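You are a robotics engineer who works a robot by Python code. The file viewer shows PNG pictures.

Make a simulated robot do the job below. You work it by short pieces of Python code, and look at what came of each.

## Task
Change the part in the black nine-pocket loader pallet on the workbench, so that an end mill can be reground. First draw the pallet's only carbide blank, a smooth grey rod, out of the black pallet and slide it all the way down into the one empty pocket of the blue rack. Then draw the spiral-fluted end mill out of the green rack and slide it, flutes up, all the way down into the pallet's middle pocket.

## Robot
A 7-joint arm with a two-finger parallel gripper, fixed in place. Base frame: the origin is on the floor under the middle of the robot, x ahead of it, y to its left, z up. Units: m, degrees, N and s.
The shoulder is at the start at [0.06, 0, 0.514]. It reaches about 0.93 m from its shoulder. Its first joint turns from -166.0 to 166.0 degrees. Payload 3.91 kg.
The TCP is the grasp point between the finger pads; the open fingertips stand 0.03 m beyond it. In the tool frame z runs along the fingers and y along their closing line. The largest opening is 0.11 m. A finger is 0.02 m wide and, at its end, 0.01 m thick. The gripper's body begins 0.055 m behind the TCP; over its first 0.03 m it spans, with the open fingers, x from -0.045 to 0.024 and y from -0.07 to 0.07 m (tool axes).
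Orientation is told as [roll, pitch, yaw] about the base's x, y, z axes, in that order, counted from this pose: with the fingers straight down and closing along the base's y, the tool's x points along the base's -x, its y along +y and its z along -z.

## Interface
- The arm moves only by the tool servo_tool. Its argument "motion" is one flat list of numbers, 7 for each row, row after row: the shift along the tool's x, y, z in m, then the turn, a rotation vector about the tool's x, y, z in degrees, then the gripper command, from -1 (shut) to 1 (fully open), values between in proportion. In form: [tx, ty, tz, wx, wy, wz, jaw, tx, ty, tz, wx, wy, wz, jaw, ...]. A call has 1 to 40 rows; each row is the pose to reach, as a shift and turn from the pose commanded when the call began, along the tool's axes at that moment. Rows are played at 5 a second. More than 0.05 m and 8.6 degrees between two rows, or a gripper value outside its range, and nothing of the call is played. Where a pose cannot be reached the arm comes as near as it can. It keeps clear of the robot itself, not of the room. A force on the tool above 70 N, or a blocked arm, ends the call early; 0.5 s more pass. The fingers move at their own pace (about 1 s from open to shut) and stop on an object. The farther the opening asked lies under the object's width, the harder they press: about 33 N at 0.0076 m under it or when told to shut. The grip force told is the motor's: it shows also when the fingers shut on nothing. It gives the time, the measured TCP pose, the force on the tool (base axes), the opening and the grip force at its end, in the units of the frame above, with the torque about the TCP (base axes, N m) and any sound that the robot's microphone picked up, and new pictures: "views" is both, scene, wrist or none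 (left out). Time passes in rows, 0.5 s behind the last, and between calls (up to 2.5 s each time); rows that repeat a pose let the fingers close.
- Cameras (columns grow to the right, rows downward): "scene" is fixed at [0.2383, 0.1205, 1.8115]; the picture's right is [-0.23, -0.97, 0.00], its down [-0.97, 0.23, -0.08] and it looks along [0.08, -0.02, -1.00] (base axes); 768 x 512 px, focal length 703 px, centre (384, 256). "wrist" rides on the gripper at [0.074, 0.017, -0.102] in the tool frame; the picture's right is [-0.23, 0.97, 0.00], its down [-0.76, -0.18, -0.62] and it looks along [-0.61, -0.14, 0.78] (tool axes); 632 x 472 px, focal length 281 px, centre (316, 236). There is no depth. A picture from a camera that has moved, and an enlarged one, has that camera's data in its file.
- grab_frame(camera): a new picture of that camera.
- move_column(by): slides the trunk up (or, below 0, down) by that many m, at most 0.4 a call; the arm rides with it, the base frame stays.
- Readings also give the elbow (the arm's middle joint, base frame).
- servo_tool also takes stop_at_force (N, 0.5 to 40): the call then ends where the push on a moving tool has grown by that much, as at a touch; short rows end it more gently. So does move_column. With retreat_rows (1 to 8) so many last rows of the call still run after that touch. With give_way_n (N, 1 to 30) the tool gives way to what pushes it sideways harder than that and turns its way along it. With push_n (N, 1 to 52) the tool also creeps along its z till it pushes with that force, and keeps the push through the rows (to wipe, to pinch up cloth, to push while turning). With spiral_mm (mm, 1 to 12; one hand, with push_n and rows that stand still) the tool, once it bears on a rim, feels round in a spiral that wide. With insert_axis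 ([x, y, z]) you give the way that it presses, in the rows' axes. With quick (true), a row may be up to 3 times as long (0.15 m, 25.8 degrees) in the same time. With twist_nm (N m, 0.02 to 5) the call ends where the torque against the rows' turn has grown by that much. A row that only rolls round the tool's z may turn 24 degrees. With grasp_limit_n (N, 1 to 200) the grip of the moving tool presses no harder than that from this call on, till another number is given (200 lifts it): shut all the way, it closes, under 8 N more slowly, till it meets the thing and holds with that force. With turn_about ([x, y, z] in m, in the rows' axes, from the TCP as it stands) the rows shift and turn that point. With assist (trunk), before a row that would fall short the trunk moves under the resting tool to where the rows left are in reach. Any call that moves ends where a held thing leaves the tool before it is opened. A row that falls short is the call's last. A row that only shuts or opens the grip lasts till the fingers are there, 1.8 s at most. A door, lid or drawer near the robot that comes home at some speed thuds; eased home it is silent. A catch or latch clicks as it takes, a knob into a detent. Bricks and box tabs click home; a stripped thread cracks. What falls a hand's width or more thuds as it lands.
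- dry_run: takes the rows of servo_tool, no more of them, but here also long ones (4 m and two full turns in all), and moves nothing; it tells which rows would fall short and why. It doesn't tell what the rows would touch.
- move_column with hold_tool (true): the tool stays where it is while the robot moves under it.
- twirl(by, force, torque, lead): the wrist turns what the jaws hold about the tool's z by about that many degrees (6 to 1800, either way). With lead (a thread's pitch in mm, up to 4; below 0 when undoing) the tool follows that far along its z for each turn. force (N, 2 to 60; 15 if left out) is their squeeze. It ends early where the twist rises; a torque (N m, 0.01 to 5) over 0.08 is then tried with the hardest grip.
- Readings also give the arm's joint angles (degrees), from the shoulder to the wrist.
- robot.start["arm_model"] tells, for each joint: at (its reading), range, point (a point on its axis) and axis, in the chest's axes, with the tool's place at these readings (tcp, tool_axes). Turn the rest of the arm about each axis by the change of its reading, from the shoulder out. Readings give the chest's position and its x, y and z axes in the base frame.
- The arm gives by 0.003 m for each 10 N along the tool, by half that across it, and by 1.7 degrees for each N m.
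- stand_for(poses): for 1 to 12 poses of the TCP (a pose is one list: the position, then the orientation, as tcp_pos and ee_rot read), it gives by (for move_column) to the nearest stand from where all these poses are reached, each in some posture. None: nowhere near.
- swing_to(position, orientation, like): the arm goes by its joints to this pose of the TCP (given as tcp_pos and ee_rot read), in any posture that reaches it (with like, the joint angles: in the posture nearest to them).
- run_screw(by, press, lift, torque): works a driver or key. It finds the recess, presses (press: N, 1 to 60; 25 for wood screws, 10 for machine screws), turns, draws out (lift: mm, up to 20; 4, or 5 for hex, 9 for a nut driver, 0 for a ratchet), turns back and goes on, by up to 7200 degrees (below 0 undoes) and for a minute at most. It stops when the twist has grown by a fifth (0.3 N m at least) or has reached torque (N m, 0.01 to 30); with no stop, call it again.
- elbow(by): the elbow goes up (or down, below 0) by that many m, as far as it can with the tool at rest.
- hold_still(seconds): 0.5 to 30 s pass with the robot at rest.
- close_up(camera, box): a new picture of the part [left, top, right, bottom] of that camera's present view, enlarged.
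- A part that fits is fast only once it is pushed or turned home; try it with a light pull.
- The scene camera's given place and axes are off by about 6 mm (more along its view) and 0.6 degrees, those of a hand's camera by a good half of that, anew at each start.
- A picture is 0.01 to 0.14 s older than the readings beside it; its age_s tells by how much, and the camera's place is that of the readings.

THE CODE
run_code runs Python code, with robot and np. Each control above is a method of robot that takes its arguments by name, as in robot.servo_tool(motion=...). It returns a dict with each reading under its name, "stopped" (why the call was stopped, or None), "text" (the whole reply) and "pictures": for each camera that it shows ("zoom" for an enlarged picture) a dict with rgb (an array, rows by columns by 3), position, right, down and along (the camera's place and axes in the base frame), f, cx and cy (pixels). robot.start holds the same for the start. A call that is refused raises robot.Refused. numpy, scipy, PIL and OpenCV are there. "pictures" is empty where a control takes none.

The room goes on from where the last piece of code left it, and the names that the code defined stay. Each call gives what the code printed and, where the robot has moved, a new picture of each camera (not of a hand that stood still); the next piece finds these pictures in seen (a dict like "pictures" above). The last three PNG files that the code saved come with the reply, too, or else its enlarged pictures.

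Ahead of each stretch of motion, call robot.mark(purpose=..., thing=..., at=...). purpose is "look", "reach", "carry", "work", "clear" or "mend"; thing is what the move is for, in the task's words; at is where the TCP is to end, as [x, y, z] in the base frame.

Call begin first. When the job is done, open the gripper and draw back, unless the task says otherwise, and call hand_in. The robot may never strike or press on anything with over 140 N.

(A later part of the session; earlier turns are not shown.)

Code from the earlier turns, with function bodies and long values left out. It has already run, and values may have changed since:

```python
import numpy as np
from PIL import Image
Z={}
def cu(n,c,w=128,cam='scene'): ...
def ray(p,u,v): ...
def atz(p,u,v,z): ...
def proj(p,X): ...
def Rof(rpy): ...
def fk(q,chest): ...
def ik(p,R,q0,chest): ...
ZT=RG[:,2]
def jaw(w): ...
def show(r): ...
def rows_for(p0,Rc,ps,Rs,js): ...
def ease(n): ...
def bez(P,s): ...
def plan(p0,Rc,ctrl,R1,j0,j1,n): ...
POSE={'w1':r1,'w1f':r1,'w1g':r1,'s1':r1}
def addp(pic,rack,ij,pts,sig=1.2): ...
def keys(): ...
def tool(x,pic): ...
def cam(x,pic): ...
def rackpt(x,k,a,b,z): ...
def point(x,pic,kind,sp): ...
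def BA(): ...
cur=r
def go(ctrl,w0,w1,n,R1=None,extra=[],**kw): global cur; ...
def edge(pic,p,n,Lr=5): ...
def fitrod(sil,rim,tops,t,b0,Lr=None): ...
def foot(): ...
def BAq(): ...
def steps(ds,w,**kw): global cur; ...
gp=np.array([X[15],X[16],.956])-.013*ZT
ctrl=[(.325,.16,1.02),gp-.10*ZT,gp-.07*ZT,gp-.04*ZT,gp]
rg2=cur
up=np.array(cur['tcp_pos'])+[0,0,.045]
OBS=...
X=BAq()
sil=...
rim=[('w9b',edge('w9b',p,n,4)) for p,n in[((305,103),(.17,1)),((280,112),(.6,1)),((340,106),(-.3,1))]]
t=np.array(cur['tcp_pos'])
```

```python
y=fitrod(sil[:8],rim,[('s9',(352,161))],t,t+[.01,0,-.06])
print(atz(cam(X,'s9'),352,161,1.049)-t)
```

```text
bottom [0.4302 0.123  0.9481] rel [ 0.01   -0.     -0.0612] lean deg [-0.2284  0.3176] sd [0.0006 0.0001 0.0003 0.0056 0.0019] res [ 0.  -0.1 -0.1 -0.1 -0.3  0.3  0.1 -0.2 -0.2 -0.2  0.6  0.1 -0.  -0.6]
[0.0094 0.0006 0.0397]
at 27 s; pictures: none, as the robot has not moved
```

```python
Rc=Rof(cur['ee_rot']);bt=Rc.T@(y[:3]-t)
P=np.array([X[12],X[13],X[21]])
end=t+(P+[0,0,-.025]-foot());tgt=t+(P+[0,0,.005]-foot())
robot.mark(purpose='carry',thing='end mill',at=end.tolist())
go([t+[-.003,-.05,.008],tgt+[0,.015,.025],tgt],0,0,10,extra=[0])
print(foot()-P)
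cu('w10',(311,130),300,'wrist');cu('w10b',(304,120),110,'wrist');cu('s10',(495,135),110)
POSE['w10']=POSE['w10b']=POSE['s10']=cur
for n in('w10','w10b'):
    Image.fromarray((255*np.clip(Z[n]['rgb']/110.,0,1)**.7).astype('uint8')).save(n+'.png')
```

```text
{'stopped': None, 'clock': 29.8, 'tcp_pos': [0.4099, -0.0563, 0.9939], 'ee_rot': [-0.5, -49.8, 0.4], 'ft_force': [-0.3, -0.3, -1.3], 'moment': [-0.02, 0.02, 0.03], 'grip_width': 0.0093, 'grasp_force': 33.2, 'joint angles': [-1.6, -24.1, -9.4, 95.6, 3.2, 58.9, -9.3]} []
[-0.0013  0.0007  0.0038]
w10 (472, 632, 3) {'f': 591.1, 'cx': 326.5, 'cy': 459.3}
w10b (472, 632, 3) {'f': 1611.1, 'cx': 384.9, 'cy': 902.1}
s10 (512, 768, 3) {'f': 4906.2, 'cx': -390.3, 'cy': 1100.0}
at 30 s; pictures: scene, wrist, s10.png, w10.png, w10b.png
```

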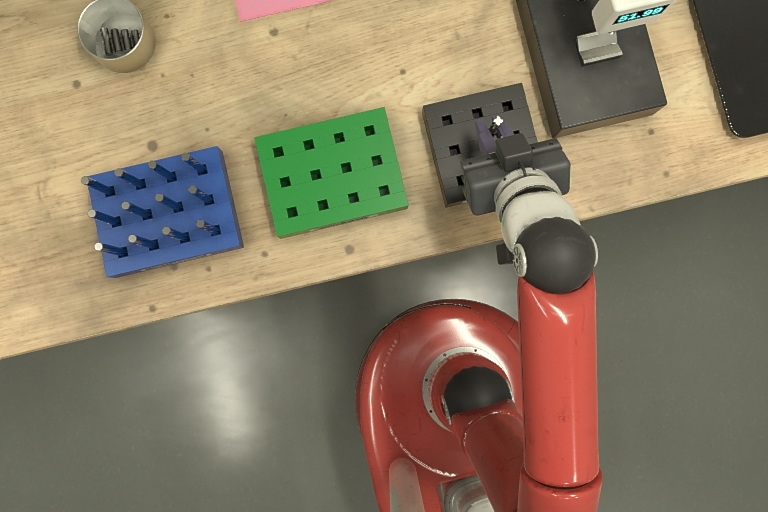

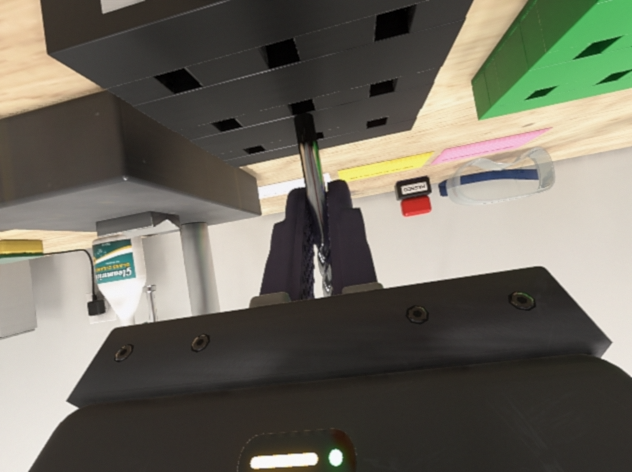

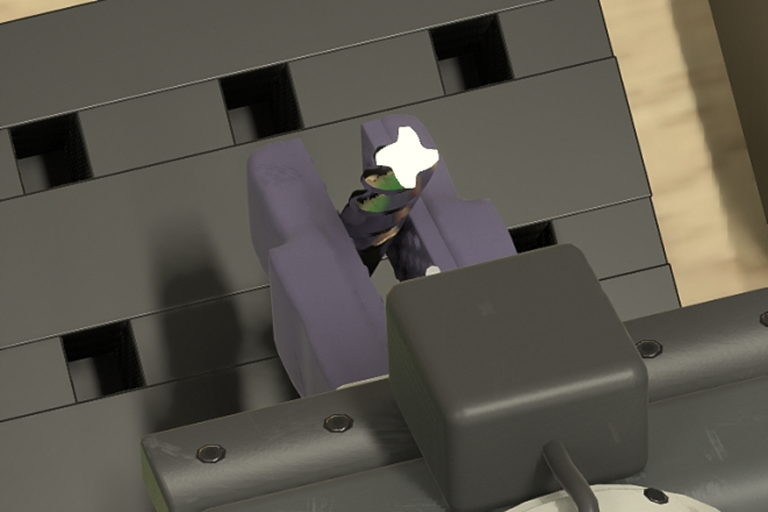

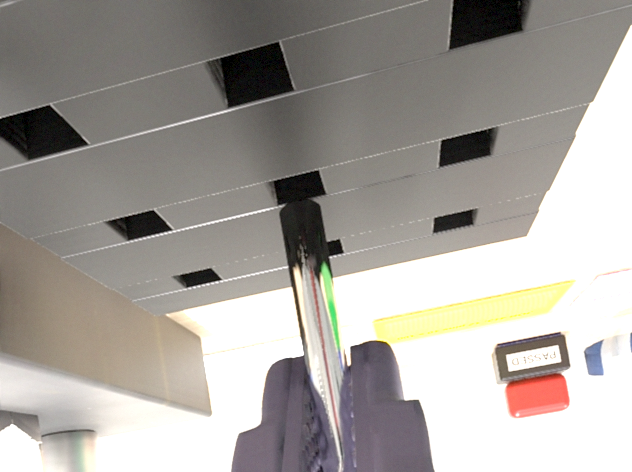

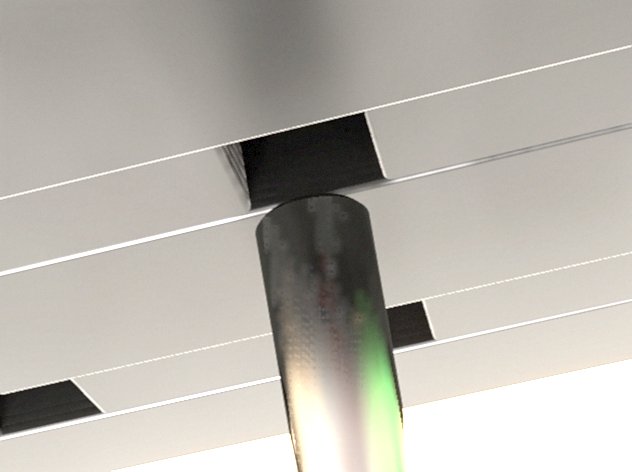

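```python
addp('w10b',0,(0,0),[(221,147),(364,111),(386,178),(249,210)],1.5)
addp('w10b',0,(1,0),[None,(423,299),(435,339)],1.5)
addp('w10',0,(-1,0),[(206,62),(279,41),(295,90),(228,107)])
addp('w10',0,(0,1),[(441,140),(499,126),(491,154),(439,167)])
addp('w10',0,(0,-1),[(106,221),(154,209),(173,230),(128,241)])
addp('w10',0,(1,1),[(434,217),(478,208),(474,224),(433,233)])
addp('w10',0,(1,-1),[(173,277),(211,268),(223,280),(186,288)])
OBS+=[('s10','fing',(-1,1),(300,137),2),('s10','fing',(-1,-1),(361,123),2)]
X=BAq();print(X[-6:])
sil=[('w10b',edge('w10b',p,(1,-.17),4)) for p in[(258,245),(262,275),(268,310),(277,362),(371,225),(376,260),(381,290),(396,370)]]
rim=[('w10b',edge('w10b',p,n,3)) for p,n in[((268,213),(.9,1)),((352,198),(-.5,1))]];print(sil,rim)
t=np.array(cur['tcp_pos'])
y2=fitrod(sil,rim,[('s10',(407,157))],t,t+[.01,0,-.06])
print('pocket - foot',np.array([X[12],X[13],X[21]])-y2[:3])
print(Z['w10']['position']-t,Z['w9']['position']-POSE['w9']['tcp_pos'])
```

```text
rms 0.9087487160452647
scene [-0.0009 -0.0004  0.0027 -0.0005 -0.0016 -0.0006] wrist [ 0.003  -0.0021  0.0014  0.0011  0.0027 -0.0059]
rack 0 [ 0.4211 -0.0569  0.0001] [0.0008 0.0002 0.002 ]
rack 1 [0.4311 0.123  0.0001] [0.0008 0.0002 0.0018]
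rack 2 [0.3911 0.303  0.0001] [0.0009 0.0003 0.0021]
zt,pit,hw,h,fz,fx,fy [0.9289 0.04   0.0063 0.0748 0.03   0.0097 0.0009] [0.0007 0.     0.     0.0002 0.001  0.0002 0.0001]

[ 0.     -0.0002  0.0001 -0.0001 -0.0005  0.0006]
[('w10b', array([256.9156, 245.1844])), ('w10b', array([262., 275.])), ('w10b', array([268., 310.])), ('w10b', array([276.9014, 362.0168])), ('w10b', array([370.7042, 225.0503])), ('w10b', array([376.7887, 259.8659])), ('w10b', array([381.9859, 289.8324])), ('w10b', array([395.9014, 370.0168]))] [('w10b', array([267.2641, 212.1824])), ('w10b', array([352., 198.]))]
bottom [ 0.4209 -0.0572  0.934 ] rel [ 0.011  -0.0009 -0.0599] lean deg [-0.2467  0.2883] sd [0.0005 0.0001 0.0003 0.0051 0.0022] res [ 0.1  0.1 -0.  -0.1 -0.   0.   0.  -0.   0.  -0.  -0.1  0.   0.1]
pocket - foot [ 0.0003  0.0003 -0.0052]
[-0.1243  0.0171  0.0086] [-0.1255  0.0174  0.0071]
at 30 s; pictures: none, as the robot has not moved
```

```python
steps([(.0001,.0002,-z) for z in(.002,.005,.009,.0135,.018,.022,.025,.027,.0285,.0295,.0305,.0315,.0325,.0335,.0345)],0,stop_at_force=5)
print(foot()-P, rg2['tcp_pos'])
cu('w11',(311,200),280,'wrist');cu('s11',(488,138),110)
```

```text
clock: 33.1
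tcp_pos: [0.4107, -0.0566, 0.9638]
ee_rot: [-0.5, -50.2, 0.5]
ft_force: [-0.4, -0.8, -0.5]
moment: [-0.05, 0.04, -0.01]
grip_width: 0.0093
grasp_force: 33.0
joint angles: [-1.5, -26.0, -9.2, 102.2, 3.1, 53.9, -9.5]
elbow: [-0.0692, -0.0102, 0.9788]
joints allow a turn about the tool's z of: [100.0, -210.0]
trunk travel left (down, up): [-0.18, 0.01]
chest position: [0.0011, 0.0005, 0.6247]
chest axes: [[1.0, 0.0, 0.0003], [0.0, 1.0, -0.0008], [-0.0003, 0.0008, 1.0]]
stopped in row 14: the force on the tool changed by as much as was asked; the commanded pose now lies on the row's line, as far along as the tool got
[-0.      0.0005 -0.0263] [0.4206, 0.1224, 0.9641]
w11 (472, 632, 3) {'f': 633.0, 'cx': 327.3, 'cy': 317.2}
s11 (512, 768, 3) {'f': 4906.2, 'cx': -341.4, 'cy': 1079.1}
at 33 s; pictures: scene, wrist, w11.png, s11.png
```

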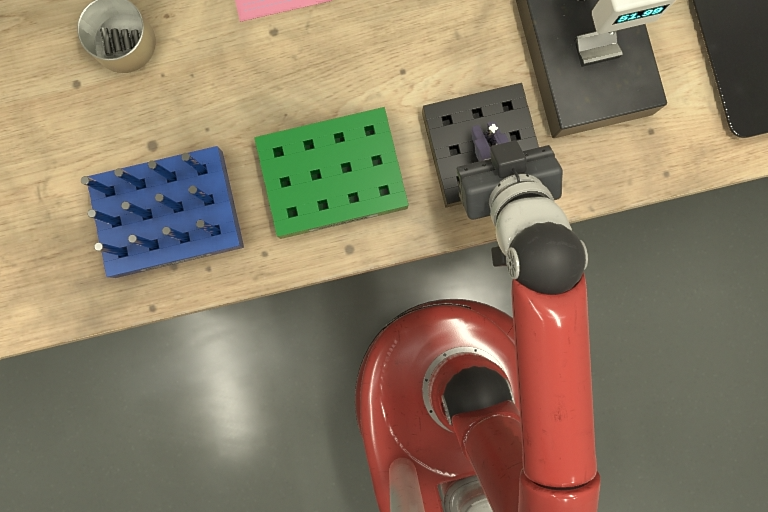

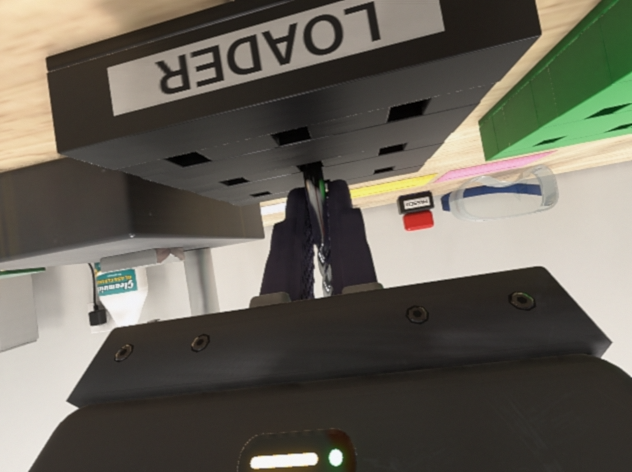

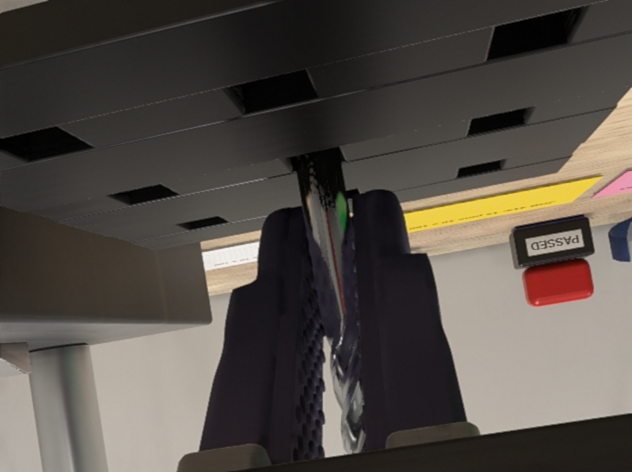

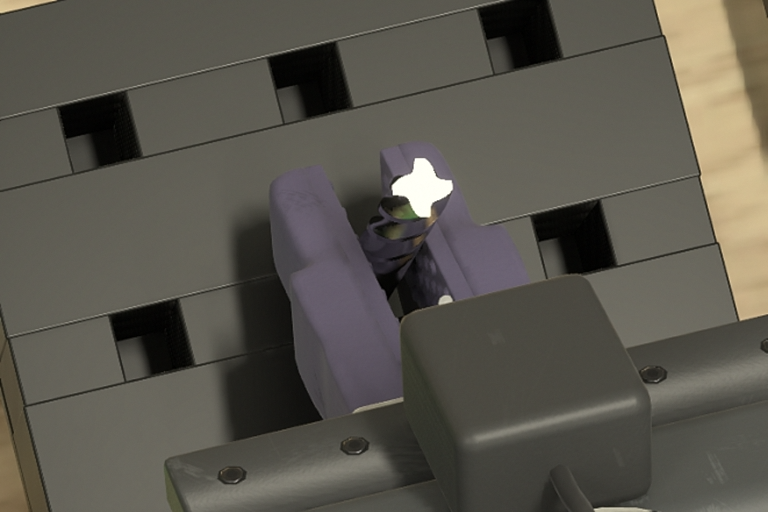

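```python
p0=np.array(cur['tcp_pos'])
robot.mark(purpose='clear',thing='end mill',at=(p0-.14*ZT).tolist())
e=ease(8)
steps([(0,0,0),(0,0,0)]+[-.14*ZT*s for s in e],[.03,.03]+[.03+.08*s for s in e])
cu('f1',(488,138),96);cu('f2',(170,215),200)
W=robot.grab_frame(camera='wrist')['pictures']['wrist'];c=proj(W,[.421,-.057,.965]);print(c)
cu('wf',c,220,'wrist');POSE['wf']=cur
```

```text
clock: 36.2
tcp_pos: [0.3056, -0.0554, 1.0546]
ee_rot: [-0.1, -50.3, 0.2]
ft_force: [1.1, -0.3, 0.6]
moment: [-0.01, -0.01, 0.01]
grip_width: 0.1098
grasp_force: 0.1
joint angles: [-0.6, -33.0, -8.8, 88.4, 2.3, 74.5, -8.7]
elbow: [-0.1134, -0.0058, 0.9593]
joints allow a turn about the tool's z of: [90.0, -210.0]
trunk travel left (down, up): [-0.18, 0.01]
chest position: [0.0008, 0.0005, 0.6248]
chest axes: [[1.0, 0.0, 0.0008], [0.0, 1.0, -0.0008], [-0.0008, 0.0008, 1.0]]
f1 (512, 768, 3) {'f': 5626.8, 'cx': -448.0, 'cy': 1200.0}
f2 (512, 768, 3) {'f': 2699.5, 'cx': 1205.3, 'cy': 413.4}
[316.3666 133.9752]
wf (472, 632, 3) {'f': 806.0, 'cx': 314.9, 'cy': 529.2}
at 36 s; pictures: scene, wrist, f1.png, f2.png, wf.png
```

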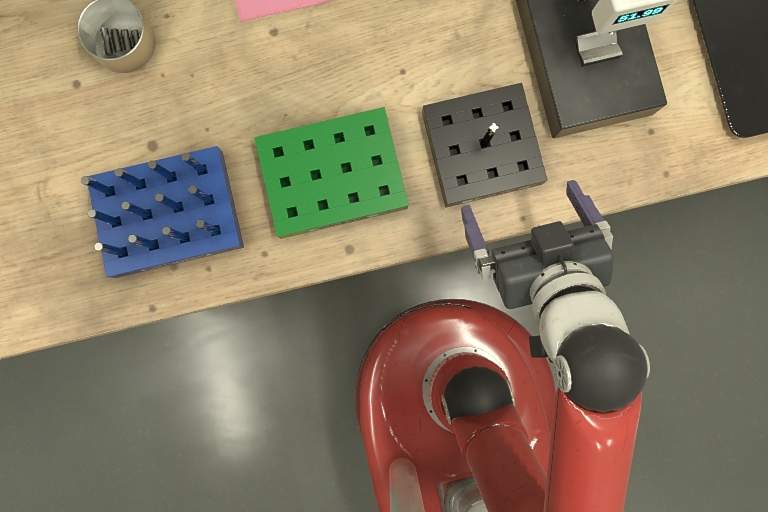

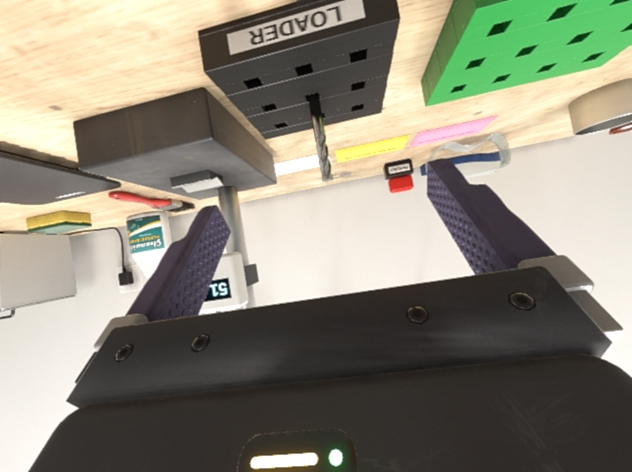

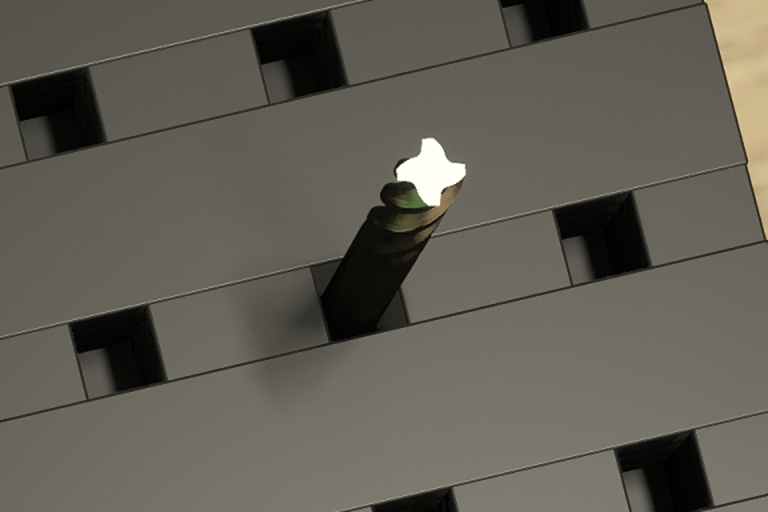

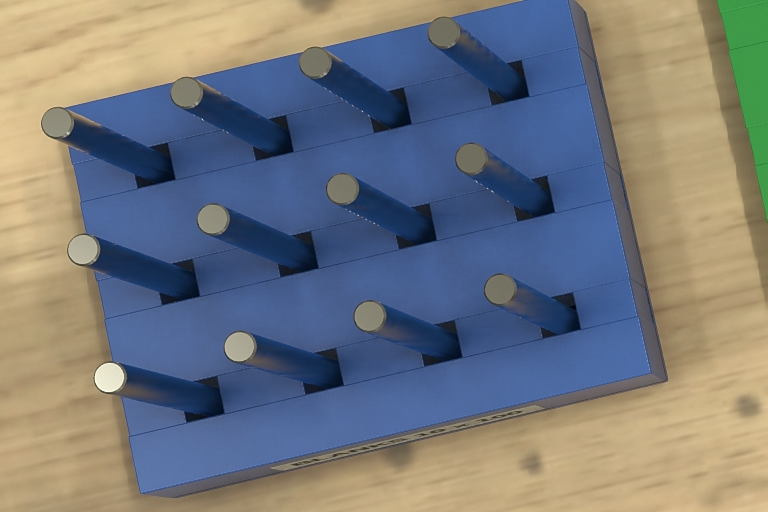

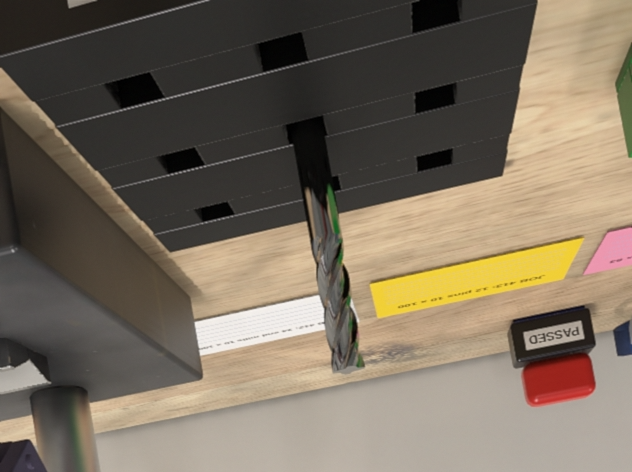

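Request:
hand_in()

```text
Handed in.
```

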